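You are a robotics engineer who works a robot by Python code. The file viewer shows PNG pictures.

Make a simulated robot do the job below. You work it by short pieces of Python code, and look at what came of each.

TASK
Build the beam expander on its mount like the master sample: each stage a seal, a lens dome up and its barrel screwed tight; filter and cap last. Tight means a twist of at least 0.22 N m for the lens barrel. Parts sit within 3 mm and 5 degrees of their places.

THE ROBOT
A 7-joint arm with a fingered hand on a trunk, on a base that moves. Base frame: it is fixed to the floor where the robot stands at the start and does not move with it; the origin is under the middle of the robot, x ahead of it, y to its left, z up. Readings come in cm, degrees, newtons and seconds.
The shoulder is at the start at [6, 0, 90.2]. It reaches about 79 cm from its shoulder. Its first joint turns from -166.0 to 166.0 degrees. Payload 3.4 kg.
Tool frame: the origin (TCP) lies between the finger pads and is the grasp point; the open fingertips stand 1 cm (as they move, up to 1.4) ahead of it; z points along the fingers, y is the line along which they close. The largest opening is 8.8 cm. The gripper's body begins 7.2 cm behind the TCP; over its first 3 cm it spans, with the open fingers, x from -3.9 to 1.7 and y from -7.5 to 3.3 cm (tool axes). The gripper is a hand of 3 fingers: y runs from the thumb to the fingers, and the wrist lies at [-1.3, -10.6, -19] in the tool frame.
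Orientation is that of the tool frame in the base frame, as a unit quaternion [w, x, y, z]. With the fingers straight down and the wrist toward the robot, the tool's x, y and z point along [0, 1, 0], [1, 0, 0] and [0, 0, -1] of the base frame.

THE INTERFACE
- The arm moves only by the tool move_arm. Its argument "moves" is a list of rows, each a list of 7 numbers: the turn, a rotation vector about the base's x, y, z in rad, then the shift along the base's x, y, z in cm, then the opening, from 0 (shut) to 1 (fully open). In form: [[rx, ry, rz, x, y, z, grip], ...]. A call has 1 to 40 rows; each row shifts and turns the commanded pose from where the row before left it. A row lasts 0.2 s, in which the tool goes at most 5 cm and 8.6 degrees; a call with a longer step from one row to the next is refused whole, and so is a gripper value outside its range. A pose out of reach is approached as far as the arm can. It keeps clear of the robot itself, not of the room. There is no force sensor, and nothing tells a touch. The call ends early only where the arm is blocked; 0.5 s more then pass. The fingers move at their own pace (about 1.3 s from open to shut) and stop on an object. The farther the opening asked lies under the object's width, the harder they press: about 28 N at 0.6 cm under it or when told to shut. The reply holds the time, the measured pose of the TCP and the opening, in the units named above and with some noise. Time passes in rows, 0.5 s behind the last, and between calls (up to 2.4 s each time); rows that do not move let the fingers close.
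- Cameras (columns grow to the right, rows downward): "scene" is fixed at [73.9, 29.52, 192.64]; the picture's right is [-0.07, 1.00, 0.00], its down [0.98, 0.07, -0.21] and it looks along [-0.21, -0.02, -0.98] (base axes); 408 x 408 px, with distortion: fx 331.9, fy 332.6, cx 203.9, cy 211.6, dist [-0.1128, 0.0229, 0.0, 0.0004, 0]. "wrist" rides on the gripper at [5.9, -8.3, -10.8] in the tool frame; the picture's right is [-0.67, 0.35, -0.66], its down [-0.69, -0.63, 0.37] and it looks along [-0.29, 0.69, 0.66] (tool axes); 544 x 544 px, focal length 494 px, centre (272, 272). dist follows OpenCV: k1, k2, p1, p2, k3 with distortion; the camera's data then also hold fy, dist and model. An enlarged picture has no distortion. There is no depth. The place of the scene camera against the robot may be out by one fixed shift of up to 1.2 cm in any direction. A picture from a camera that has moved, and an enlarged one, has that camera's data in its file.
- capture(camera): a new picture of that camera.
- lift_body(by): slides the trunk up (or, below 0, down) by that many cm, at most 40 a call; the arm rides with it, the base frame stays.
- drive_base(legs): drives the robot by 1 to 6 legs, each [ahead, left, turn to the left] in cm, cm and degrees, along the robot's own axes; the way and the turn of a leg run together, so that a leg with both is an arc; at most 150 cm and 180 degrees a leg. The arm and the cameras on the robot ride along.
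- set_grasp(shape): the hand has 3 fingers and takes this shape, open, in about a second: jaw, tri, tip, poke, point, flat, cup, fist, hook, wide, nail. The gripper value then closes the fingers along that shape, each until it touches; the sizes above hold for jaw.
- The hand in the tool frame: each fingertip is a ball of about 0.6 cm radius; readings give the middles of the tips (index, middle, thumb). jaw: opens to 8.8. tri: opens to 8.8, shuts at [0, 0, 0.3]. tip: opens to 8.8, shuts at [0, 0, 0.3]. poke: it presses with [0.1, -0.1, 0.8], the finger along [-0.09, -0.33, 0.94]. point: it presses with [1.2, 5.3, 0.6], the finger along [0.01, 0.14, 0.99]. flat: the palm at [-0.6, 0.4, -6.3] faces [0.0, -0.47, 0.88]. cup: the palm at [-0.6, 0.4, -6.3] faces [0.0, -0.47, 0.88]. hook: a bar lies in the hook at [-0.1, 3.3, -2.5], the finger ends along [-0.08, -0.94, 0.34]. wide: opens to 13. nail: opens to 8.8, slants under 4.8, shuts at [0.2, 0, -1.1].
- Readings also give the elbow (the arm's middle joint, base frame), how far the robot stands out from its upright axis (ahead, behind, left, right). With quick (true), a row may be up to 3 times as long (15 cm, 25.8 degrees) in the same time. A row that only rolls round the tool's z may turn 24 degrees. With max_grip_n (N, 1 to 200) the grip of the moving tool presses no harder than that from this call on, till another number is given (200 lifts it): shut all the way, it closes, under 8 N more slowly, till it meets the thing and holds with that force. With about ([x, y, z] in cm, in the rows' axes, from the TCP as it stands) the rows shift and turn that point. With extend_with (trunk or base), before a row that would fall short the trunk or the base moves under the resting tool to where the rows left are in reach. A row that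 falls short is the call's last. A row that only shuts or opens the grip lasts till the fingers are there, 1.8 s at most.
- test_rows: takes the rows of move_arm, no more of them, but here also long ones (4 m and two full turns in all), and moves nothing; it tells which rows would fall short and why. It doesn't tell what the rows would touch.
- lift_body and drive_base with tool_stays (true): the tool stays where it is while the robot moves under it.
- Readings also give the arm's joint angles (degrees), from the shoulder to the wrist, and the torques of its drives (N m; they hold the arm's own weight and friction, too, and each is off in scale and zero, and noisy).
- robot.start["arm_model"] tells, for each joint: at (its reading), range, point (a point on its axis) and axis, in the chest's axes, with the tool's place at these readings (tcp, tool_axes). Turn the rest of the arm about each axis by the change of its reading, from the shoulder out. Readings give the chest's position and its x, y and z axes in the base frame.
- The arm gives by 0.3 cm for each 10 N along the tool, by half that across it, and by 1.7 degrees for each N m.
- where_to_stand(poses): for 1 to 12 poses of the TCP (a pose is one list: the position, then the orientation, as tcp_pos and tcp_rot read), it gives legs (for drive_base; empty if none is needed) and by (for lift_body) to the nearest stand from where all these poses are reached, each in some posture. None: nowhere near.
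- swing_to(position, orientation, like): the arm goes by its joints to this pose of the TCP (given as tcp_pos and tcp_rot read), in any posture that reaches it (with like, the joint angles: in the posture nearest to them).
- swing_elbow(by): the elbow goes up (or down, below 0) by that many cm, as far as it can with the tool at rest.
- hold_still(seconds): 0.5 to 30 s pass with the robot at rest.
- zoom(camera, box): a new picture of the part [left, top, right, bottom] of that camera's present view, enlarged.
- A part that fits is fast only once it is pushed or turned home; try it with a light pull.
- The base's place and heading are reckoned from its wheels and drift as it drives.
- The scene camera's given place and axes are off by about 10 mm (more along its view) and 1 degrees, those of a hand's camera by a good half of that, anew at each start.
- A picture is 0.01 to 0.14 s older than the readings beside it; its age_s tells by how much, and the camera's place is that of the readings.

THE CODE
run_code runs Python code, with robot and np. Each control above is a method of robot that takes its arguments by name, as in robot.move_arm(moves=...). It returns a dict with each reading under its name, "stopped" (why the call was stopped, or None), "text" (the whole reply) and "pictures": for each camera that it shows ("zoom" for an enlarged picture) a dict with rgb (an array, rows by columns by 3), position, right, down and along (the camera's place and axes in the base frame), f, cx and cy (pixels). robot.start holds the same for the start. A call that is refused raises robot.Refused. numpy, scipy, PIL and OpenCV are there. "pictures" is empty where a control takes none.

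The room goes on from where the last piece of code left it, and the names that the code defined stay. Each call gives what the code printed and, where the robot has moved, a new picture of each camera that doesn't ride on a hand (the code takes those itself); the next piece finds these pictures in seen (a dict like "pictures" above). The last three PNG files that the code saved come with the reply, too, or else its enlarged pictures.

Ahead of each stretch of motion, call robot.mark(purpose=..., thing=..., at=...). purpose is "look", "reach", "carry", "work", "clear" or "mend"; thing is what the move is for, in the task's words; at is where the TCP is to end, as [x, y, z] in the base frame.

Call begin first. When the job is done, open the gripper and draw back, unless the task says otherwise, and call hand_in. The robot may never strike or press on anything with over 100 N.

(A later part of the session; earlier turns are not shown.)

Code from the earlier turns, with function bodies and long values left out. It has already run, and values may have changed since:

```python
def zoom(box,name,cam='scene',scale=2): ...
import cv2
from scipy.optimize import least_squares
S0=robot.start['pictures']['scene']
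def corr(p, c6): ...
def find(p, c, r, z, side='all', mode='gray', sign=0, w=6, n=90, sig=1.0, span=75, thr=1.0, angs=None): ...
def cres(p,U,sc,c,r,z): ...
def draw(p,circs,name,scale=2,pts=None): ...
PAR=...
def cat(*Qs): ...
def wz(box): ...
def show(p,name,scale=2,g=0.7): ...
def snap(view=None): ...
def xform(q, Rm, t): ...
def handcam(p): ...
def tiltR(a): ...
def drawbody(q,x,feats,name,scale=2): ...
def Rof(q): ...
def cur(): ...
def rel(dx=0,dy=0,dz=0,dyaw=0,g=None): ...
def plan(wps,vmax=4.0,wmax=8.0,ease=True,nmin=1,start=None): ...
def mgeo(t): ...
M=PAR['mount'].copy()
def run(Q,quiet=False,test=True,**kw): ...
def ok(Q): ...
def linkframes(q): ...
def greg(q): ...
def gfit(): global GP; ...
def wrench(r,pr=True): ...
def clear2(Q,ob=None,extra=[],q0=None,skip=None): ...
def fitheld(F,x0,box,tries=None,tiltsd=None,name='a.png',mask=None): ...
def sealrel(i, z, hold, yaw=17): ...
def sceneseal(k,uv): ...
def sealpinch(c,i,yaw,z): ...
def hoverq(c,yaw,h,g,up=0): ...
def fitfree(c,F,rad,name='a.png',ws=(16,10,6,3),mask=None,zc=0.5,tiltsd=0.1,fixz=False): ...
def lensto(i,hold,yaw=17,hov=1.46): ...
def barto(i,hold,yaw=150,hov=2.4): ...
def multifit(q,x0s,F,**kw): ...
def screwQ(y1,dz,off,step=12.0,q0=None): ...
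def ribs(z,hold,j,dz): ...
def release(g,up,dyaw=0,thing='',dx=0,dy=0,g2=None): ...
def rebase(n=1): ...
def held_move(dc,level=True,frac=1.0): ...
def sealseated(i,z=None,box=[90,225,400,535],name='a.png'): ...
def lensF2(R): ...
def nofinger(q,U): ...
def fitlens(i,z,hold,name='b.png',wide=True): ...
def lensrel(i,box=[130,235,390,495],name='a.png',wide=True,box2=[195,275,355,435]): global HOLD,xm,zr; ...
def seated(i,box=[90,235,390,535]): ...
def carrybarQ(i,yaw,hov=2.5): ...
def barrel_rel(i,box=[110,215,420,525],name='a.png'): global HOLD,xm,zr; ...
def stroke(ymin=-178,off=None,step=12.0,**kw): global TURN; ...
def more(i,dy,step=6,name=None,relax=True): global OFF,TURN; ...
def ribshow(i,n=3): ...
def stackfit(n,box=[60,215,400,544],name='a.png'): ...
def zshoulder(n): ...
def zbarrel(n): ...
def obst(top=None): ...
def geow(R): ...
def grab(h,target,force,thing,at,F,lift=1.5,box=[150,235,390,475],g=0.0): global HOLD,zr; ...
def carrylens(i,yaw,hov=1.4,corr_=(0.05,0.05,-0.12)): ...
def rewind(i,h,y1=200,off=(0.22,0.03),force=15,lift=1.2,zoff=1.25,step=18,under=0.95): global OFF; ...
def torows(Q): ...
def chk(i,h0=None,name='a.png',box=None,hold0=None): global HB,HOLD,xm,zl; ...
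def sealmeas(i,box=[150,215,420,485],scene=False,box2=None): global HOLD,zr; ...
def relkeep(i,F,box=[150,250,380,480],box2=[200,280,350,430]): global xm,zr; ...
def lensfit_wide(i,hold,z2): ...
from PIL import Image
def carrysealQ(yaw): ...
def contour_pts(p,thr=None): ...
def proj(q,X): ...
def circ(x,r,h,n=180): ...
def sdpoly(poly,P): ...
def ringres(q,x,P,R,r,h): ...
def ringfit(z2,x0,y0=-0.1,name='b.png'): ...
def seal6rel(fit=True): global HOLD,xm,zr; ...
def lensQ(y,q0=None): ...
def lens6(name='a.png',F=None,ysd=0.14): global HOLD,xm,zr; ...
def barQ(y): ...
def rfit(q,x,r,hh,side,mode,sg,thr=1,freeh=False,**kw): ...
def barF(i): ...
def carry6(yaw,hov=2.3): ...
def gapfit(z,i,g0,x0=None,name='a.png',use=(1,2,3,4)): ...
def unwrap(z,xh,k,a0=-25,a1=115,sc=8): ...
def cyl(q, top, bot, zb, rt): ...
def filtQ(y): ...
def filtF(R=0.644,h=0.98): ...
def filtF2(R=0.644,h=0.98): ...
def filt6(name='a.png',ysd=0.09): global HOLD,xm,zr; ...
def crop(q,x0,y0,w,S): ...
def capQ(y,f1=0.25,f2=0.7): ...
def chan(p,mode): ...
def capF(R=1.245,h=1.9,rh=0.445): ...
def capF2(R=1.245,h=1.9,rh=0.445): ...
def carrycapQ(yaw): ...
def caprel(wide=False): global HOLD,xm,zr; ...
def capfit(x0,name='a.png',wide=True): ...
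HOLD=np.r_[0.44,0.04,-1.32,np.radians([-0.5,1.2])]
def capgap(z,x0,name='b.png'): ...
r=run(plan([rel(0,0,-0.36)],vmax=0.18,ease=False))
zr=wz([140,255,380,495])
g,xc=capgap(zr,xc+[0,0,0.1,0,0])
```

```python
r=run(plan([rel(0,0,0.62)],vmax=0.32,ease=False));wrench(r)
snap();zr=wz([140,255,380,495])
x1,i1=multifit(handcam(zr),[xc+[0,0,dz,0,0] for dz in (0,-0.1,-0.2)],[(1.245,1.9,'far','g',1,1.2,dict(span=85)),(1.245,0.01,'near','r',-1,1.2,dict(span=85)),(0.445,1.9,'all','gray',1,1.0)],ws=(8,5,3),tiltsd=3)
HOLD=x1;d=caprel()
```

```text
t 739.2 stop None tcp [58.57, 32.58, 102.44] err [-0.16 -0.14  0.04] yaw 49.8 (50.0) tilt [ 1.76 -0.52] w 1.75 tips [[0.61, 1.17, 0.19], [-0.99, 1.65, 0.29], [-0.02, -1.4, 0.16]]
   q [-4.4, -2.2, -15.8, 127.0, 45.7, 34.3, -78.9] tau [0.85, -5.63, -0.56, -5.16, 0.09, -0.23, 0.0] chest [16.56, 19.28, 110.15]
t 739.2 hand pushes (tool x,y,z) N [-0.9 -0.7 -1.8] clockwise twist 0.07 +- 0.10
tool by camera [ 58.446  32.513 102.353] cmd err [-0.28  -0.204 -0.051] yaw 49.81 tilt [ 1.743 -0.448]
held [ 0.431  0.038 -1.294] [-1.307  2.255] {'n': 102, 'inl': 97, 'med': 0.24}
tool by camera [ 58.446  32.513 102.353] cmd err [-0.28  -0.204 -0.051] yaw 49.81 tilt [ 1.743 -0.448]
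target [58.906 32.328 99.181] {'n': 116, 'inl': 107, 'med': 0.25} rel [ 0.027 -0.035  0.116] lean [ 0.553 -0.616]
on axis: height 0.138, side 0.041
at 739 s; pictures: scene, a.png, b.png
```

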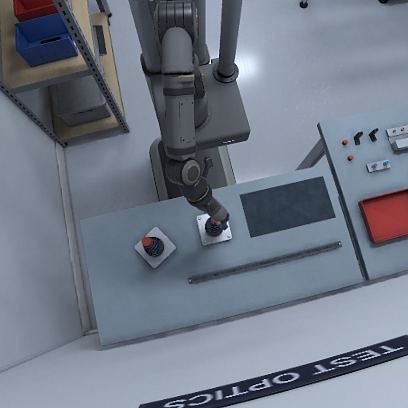

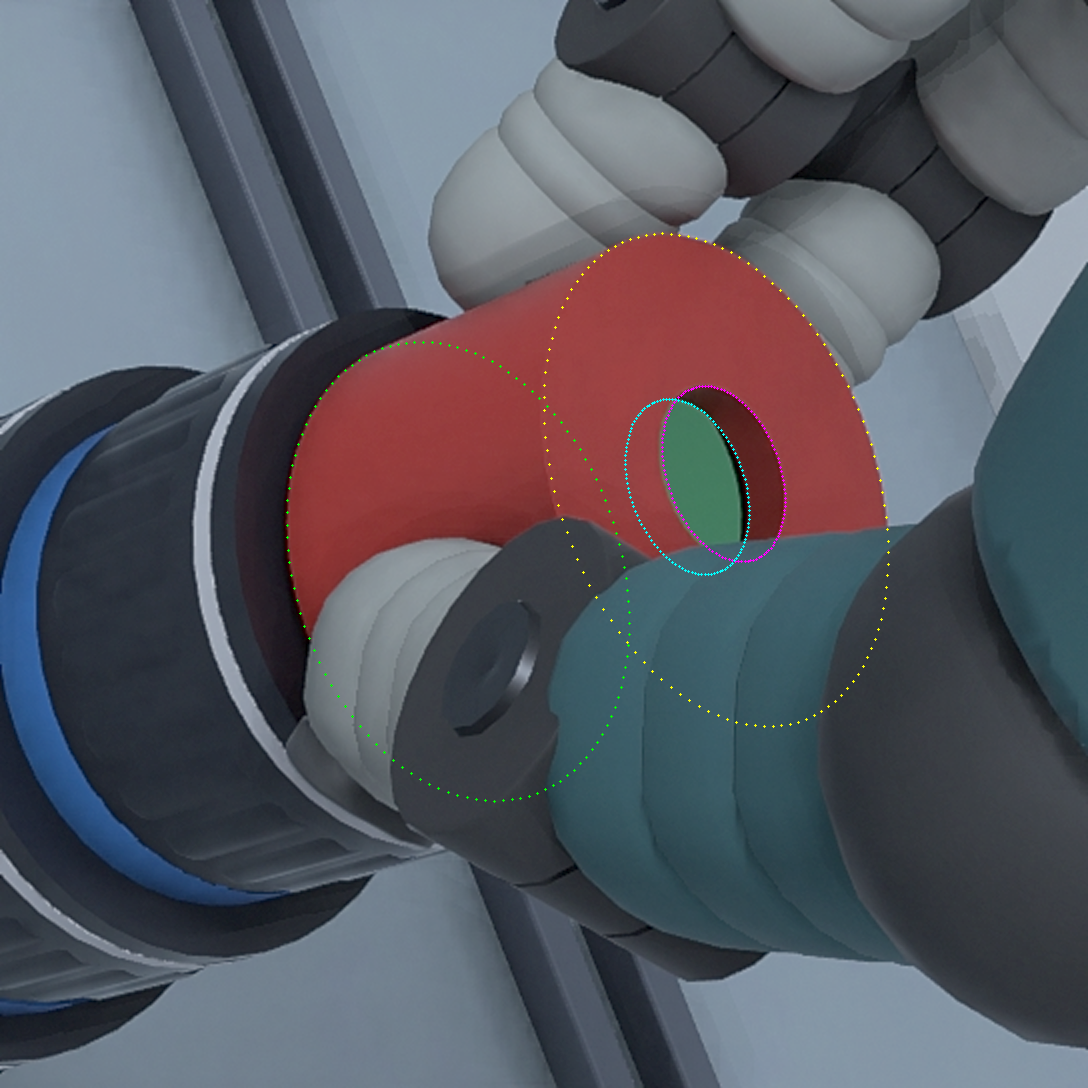

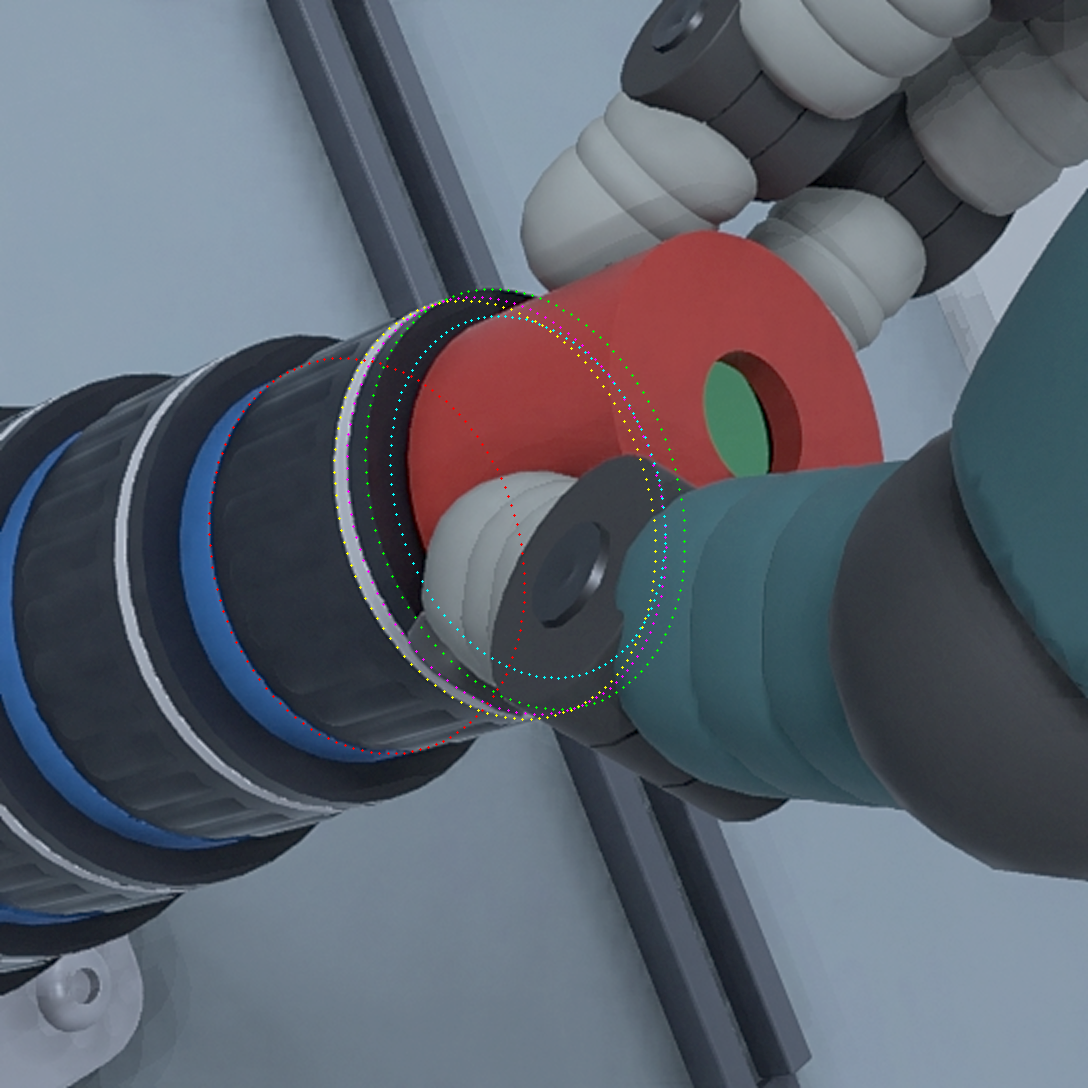

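```python
r=run(plan([rel(0,0,-0.92)],vmax=0.25,ease=False),max_grip_n=17);wrench(r)
snap();zr=wz([140,255,380,495]);g,xc=capgap(zr,xc+[0,0,0.08,0,0])
```

```text
t 740.2 stop None tcp [58.55, 32.37, 101.93] err [-0.18 -0.35  0.45] yaw 49.8 (50.0) tilt [ 2.05 -0.39] w 1.86 tips [[0.61, 1.17, 0.19], [-0.99, 1.65, 0.29], [0.07, -1.35, 0.08]]
   q [-4.4, -1.6, -15.8, 127.4, 47.4, 33.5, -80.7] tau [1.02, -0.08, -1.13, -0.84, -0.59, -0.37, -0.19] chest [16.45, 19.23, 110.03]
t 740.2 hand pushes (tool x,y,z) N [-2.6  1.  13.1] clockwise twist -0.04 +- 0.10
tool by camera [ 58.523  32.625 102.001] cmd err [-0.203 -0.092  0.517] yaw 49.70 tilt [ 2.075 -0.479]
cap gap 0.054 [ 0.467  0.08  -1.076] [-0.806  2.108] 412 368
at 740 s; pictures: scene, b.png
```

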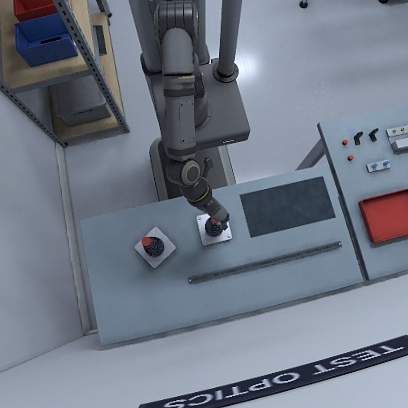

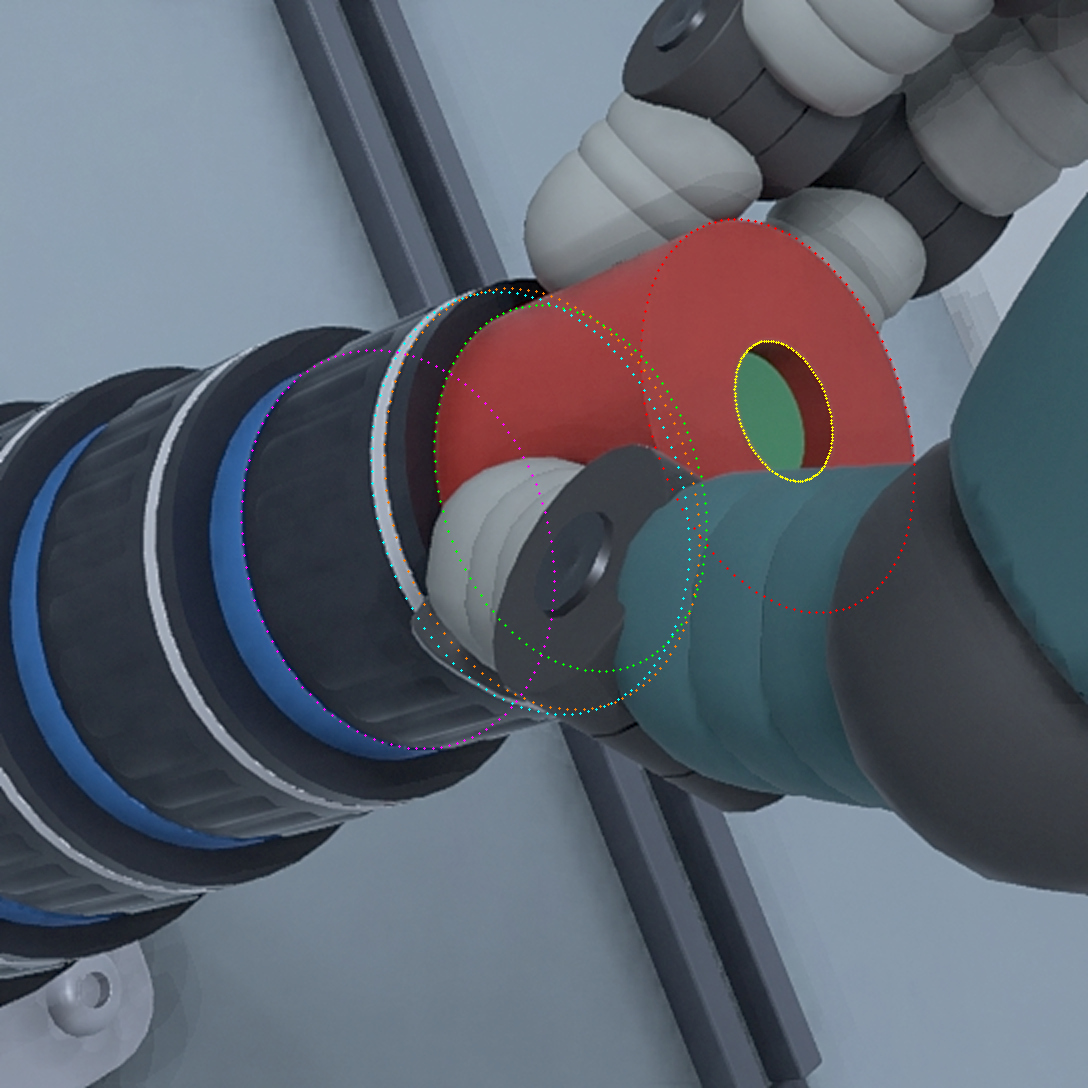

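```python
q0=cur();qo=rel(0,0,0.35,g=0.5)
ey=Rof(q0)[:,1].copy();ey[2]=0
q1=qo.copy();q1[2]+=3.8;q1[4]=0.7;q1[5:]=0
q2=q1.copy();q2[:3]+=-ey*4.5+[-1.0,0,3.5];q2[4]=0.9
robot.mark(purpose='clear',thing='cap',at=list(map(float,q2[:3])))
qm=qo.copy();qm[2]+=1.8;qm[4]=0.58
Q=cat(np.array([q0,qo]),plan([qm,q1,q2],vmax=2.2,start=qo))
r=run(Q,max_grip_n=200);print(r['elbow'])
p=snap();show(p,'a.png',2,0.7)
zs2=zoom([130,205,240,275],'c.png') if False else zoom([128,180,240,292],'c.png')
```

```text
t 742.2 stop None tcp [54.62, 29.09, 109.1] err [-0.21 -0.18 -0.03] yaw 49.8 (50.0) tilt [-0.23 -0.28] w 7.75 tips [[0.47, 4.5, 0.37], [-1.03, 4.52, 0.35], [-0.05, -4.57, 0.25]]
   q [-0.7, -16.3, -16.7, 126.6, 30.7, 48.1, -66.0] tau [0.68, -2.49, 0.28, -4.84, 0.21, 0.08, 0.03] chest [16.63, 19.3, 110.07]
[18.73, 18.79, 135.94]
tool by camera [ 54.563  29.109 109.103] cmd err [-0.272 -0.16  -0.031] yaw 49.89 tilt [-0.173 -0.327]
at 742 s; pictures: scene, a.png, c.png
```

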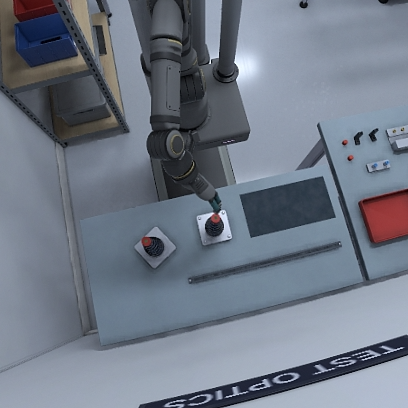

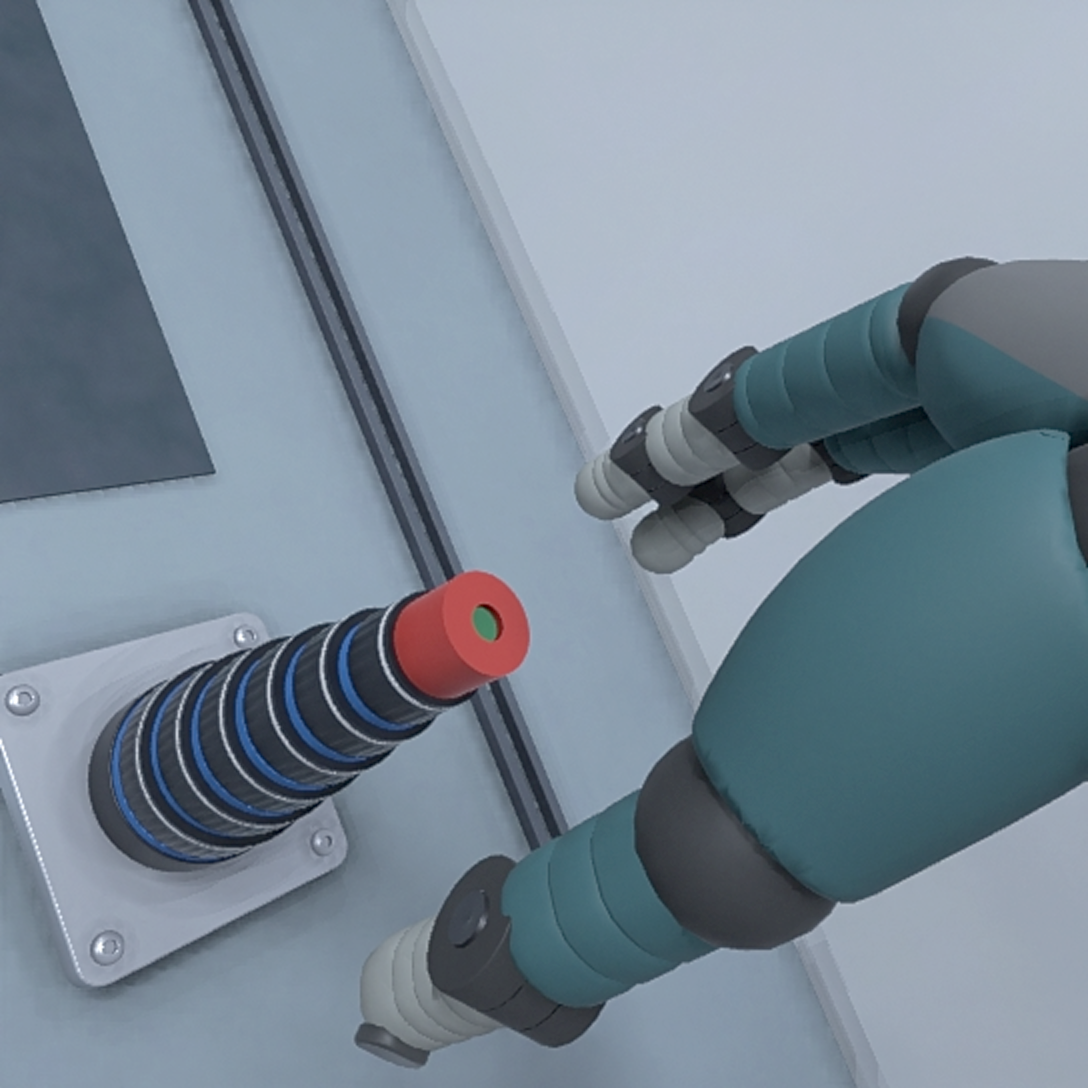

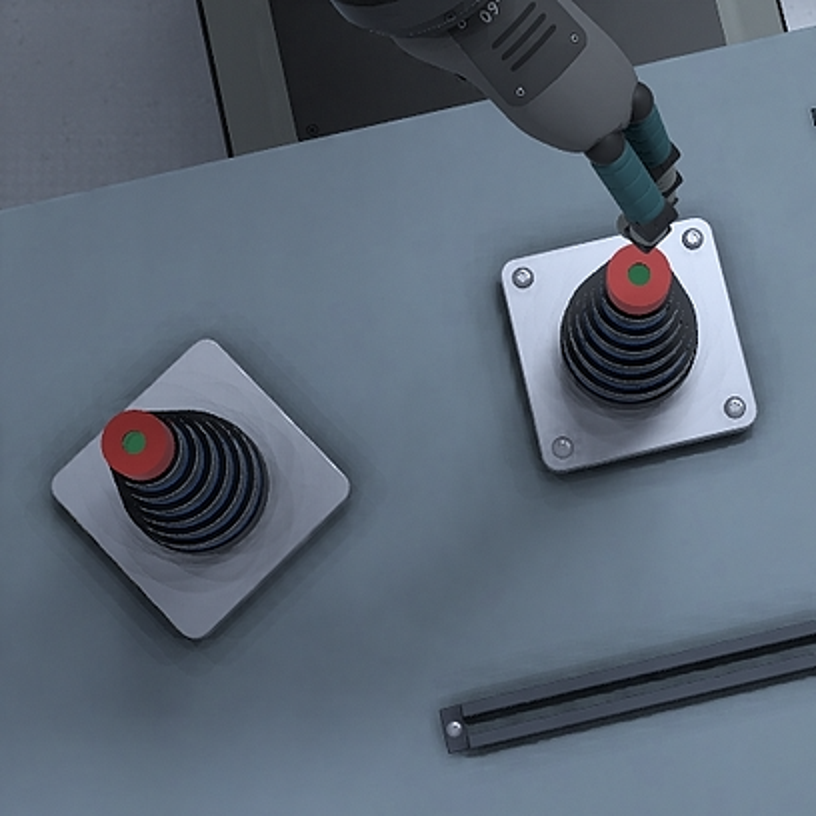

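```python
z=wz([30,230,280,480]);qw=corr(z,PAR['cw'])
xs_=[]
for j in range(6):
    x,info=multifit(qw,[np.r_[M+[dx,dy],zbarrel(j)+dz,0,0] for dz in(0,-0.12,0.12) for dx,dy in ((0,0),(-0.15,0),(0,0.12))],[barF(j)[k] for k in (0,2,3)],ws=(4,3,2),tiltsd=0.1);xs_.append(x)
# one common axis, free heights
def allfit(x0,hs):
    x=np.array(x0,float);hs=np.array(hs,float)
    FF=[[barF(j)[k] for k in (2,3)] for j in range(6)]+[[(1.245,1.9,'far','g',1,1.2,dict(span=85)),(1.245,0.01,'near','r',-1,1.2,dict(span=80)),(0.445,1.9,'all','gray',1,1.0)]]
    for w in (3,2,2):
        F=[]
        for j,fs in enumerate(FF):
            for ft in fs:
                U,sc=find(qw,x,ft[0],hs[j]+ft[1],ft[2],ft[3],ft[4],w,n=50,thr=ft[5],**(ft[6] if len(ft)>6 else {}))
                if len(U):F.append((U,sc,ft[0],ft[1],j))
        s=least_squares(lambda v:np.concatenate([cres(qw,U,sc,v[:2],r_,v[2+j]+h_) for U,sc,r_,h_,j in F]),np.r_[x,hs],loss='cauchy',f_scale=0.5);x=s.x[:2];hs=s.x[2:]
    print('axis',x,'heights',hs,'steps',np.diff(hs),'inl',(np.abs(s.fun)<0.7).mean(),len(s.fun));return x,hs
x5=xs_[5];xa,hs=allfit(x5[:2],[x5[2]-(5-j)*2.17 for j in range(6)]+[x5[2]+1.79])
draw(qw,[(xa,2.95-0.3*j,hs[j]+1.5) for j in range(6)]+[(xa,1.245,hs[6]+1.9)],'a.png')
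now=robot.capture(camera='scene')['pictures']['scene']
A=np.asarray(S0['rgb']).astype(np.uint8);B=np.asarray(now['rgb']).astype(np.uint8)
Image.fromarray(cv2.resize(np.hstack([A,B]),None,fx=1.6,fy=1.6,interpolation=cv2.INTER_CUBIC)).save('b.png')
```

```text
axis [58.947 32.409] heights [ 88.529  90.667  92.803  94.942  97.081  99.225 100.999] steps [2.137 2.136 2.139 2.14  2.144 1.774] inl 0.8141711229946524 748
at 742 s; pictures: a.png, b.png
```

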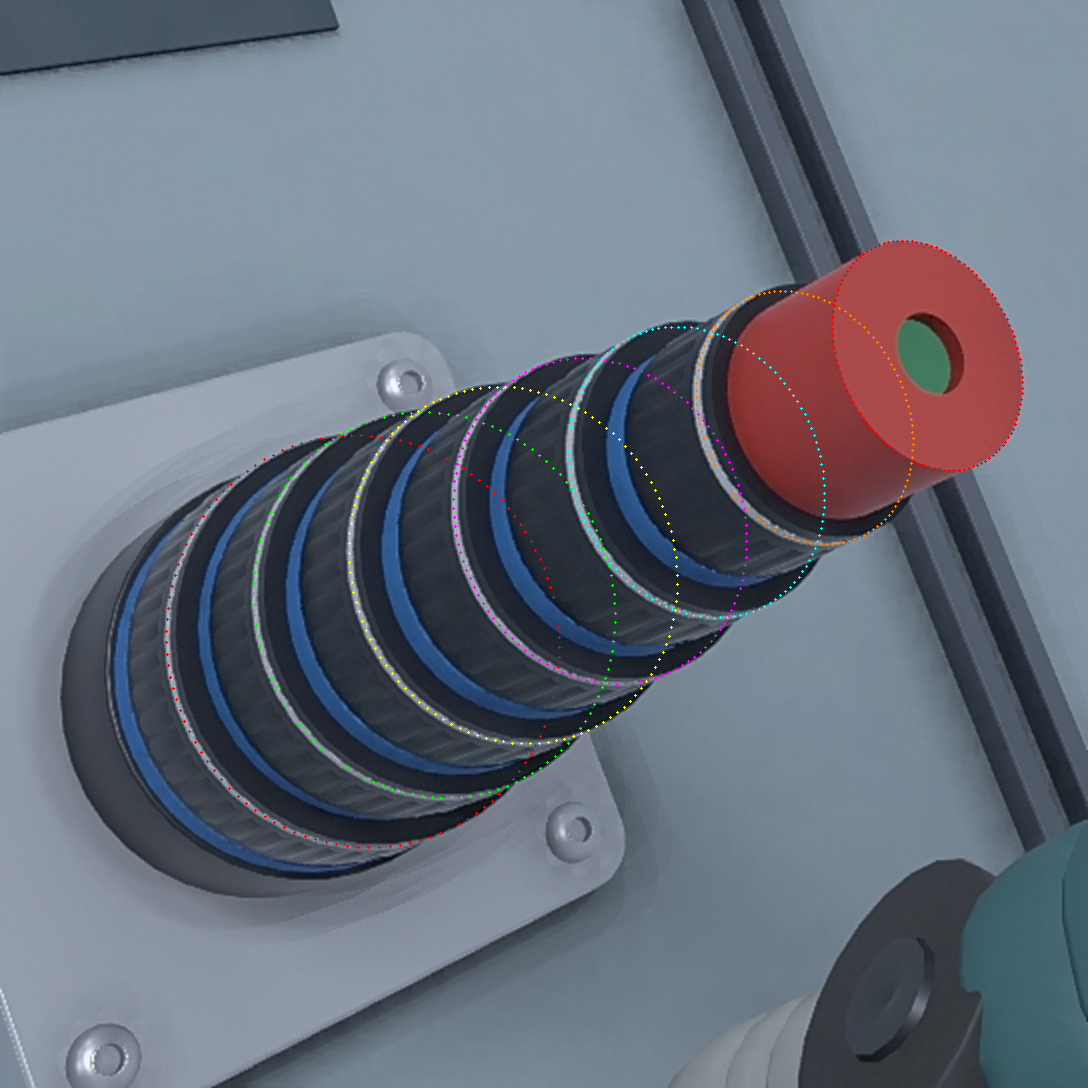

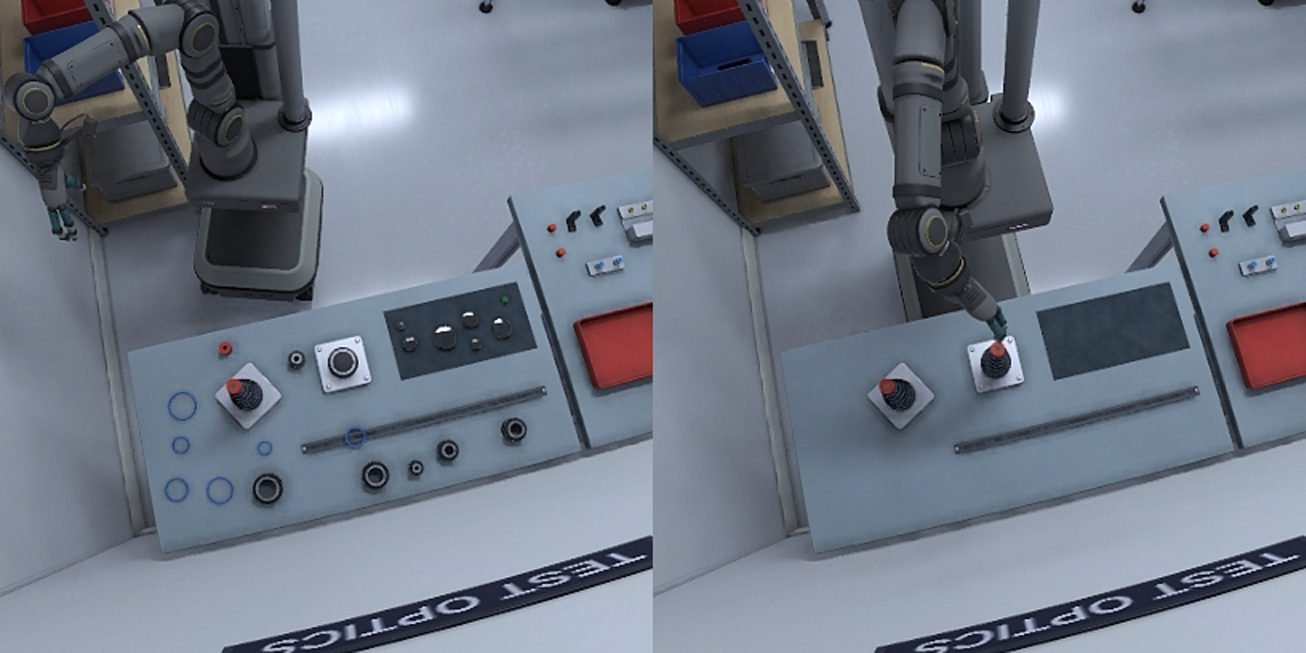

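Request:
hand_in()

```text
Handed in.
```

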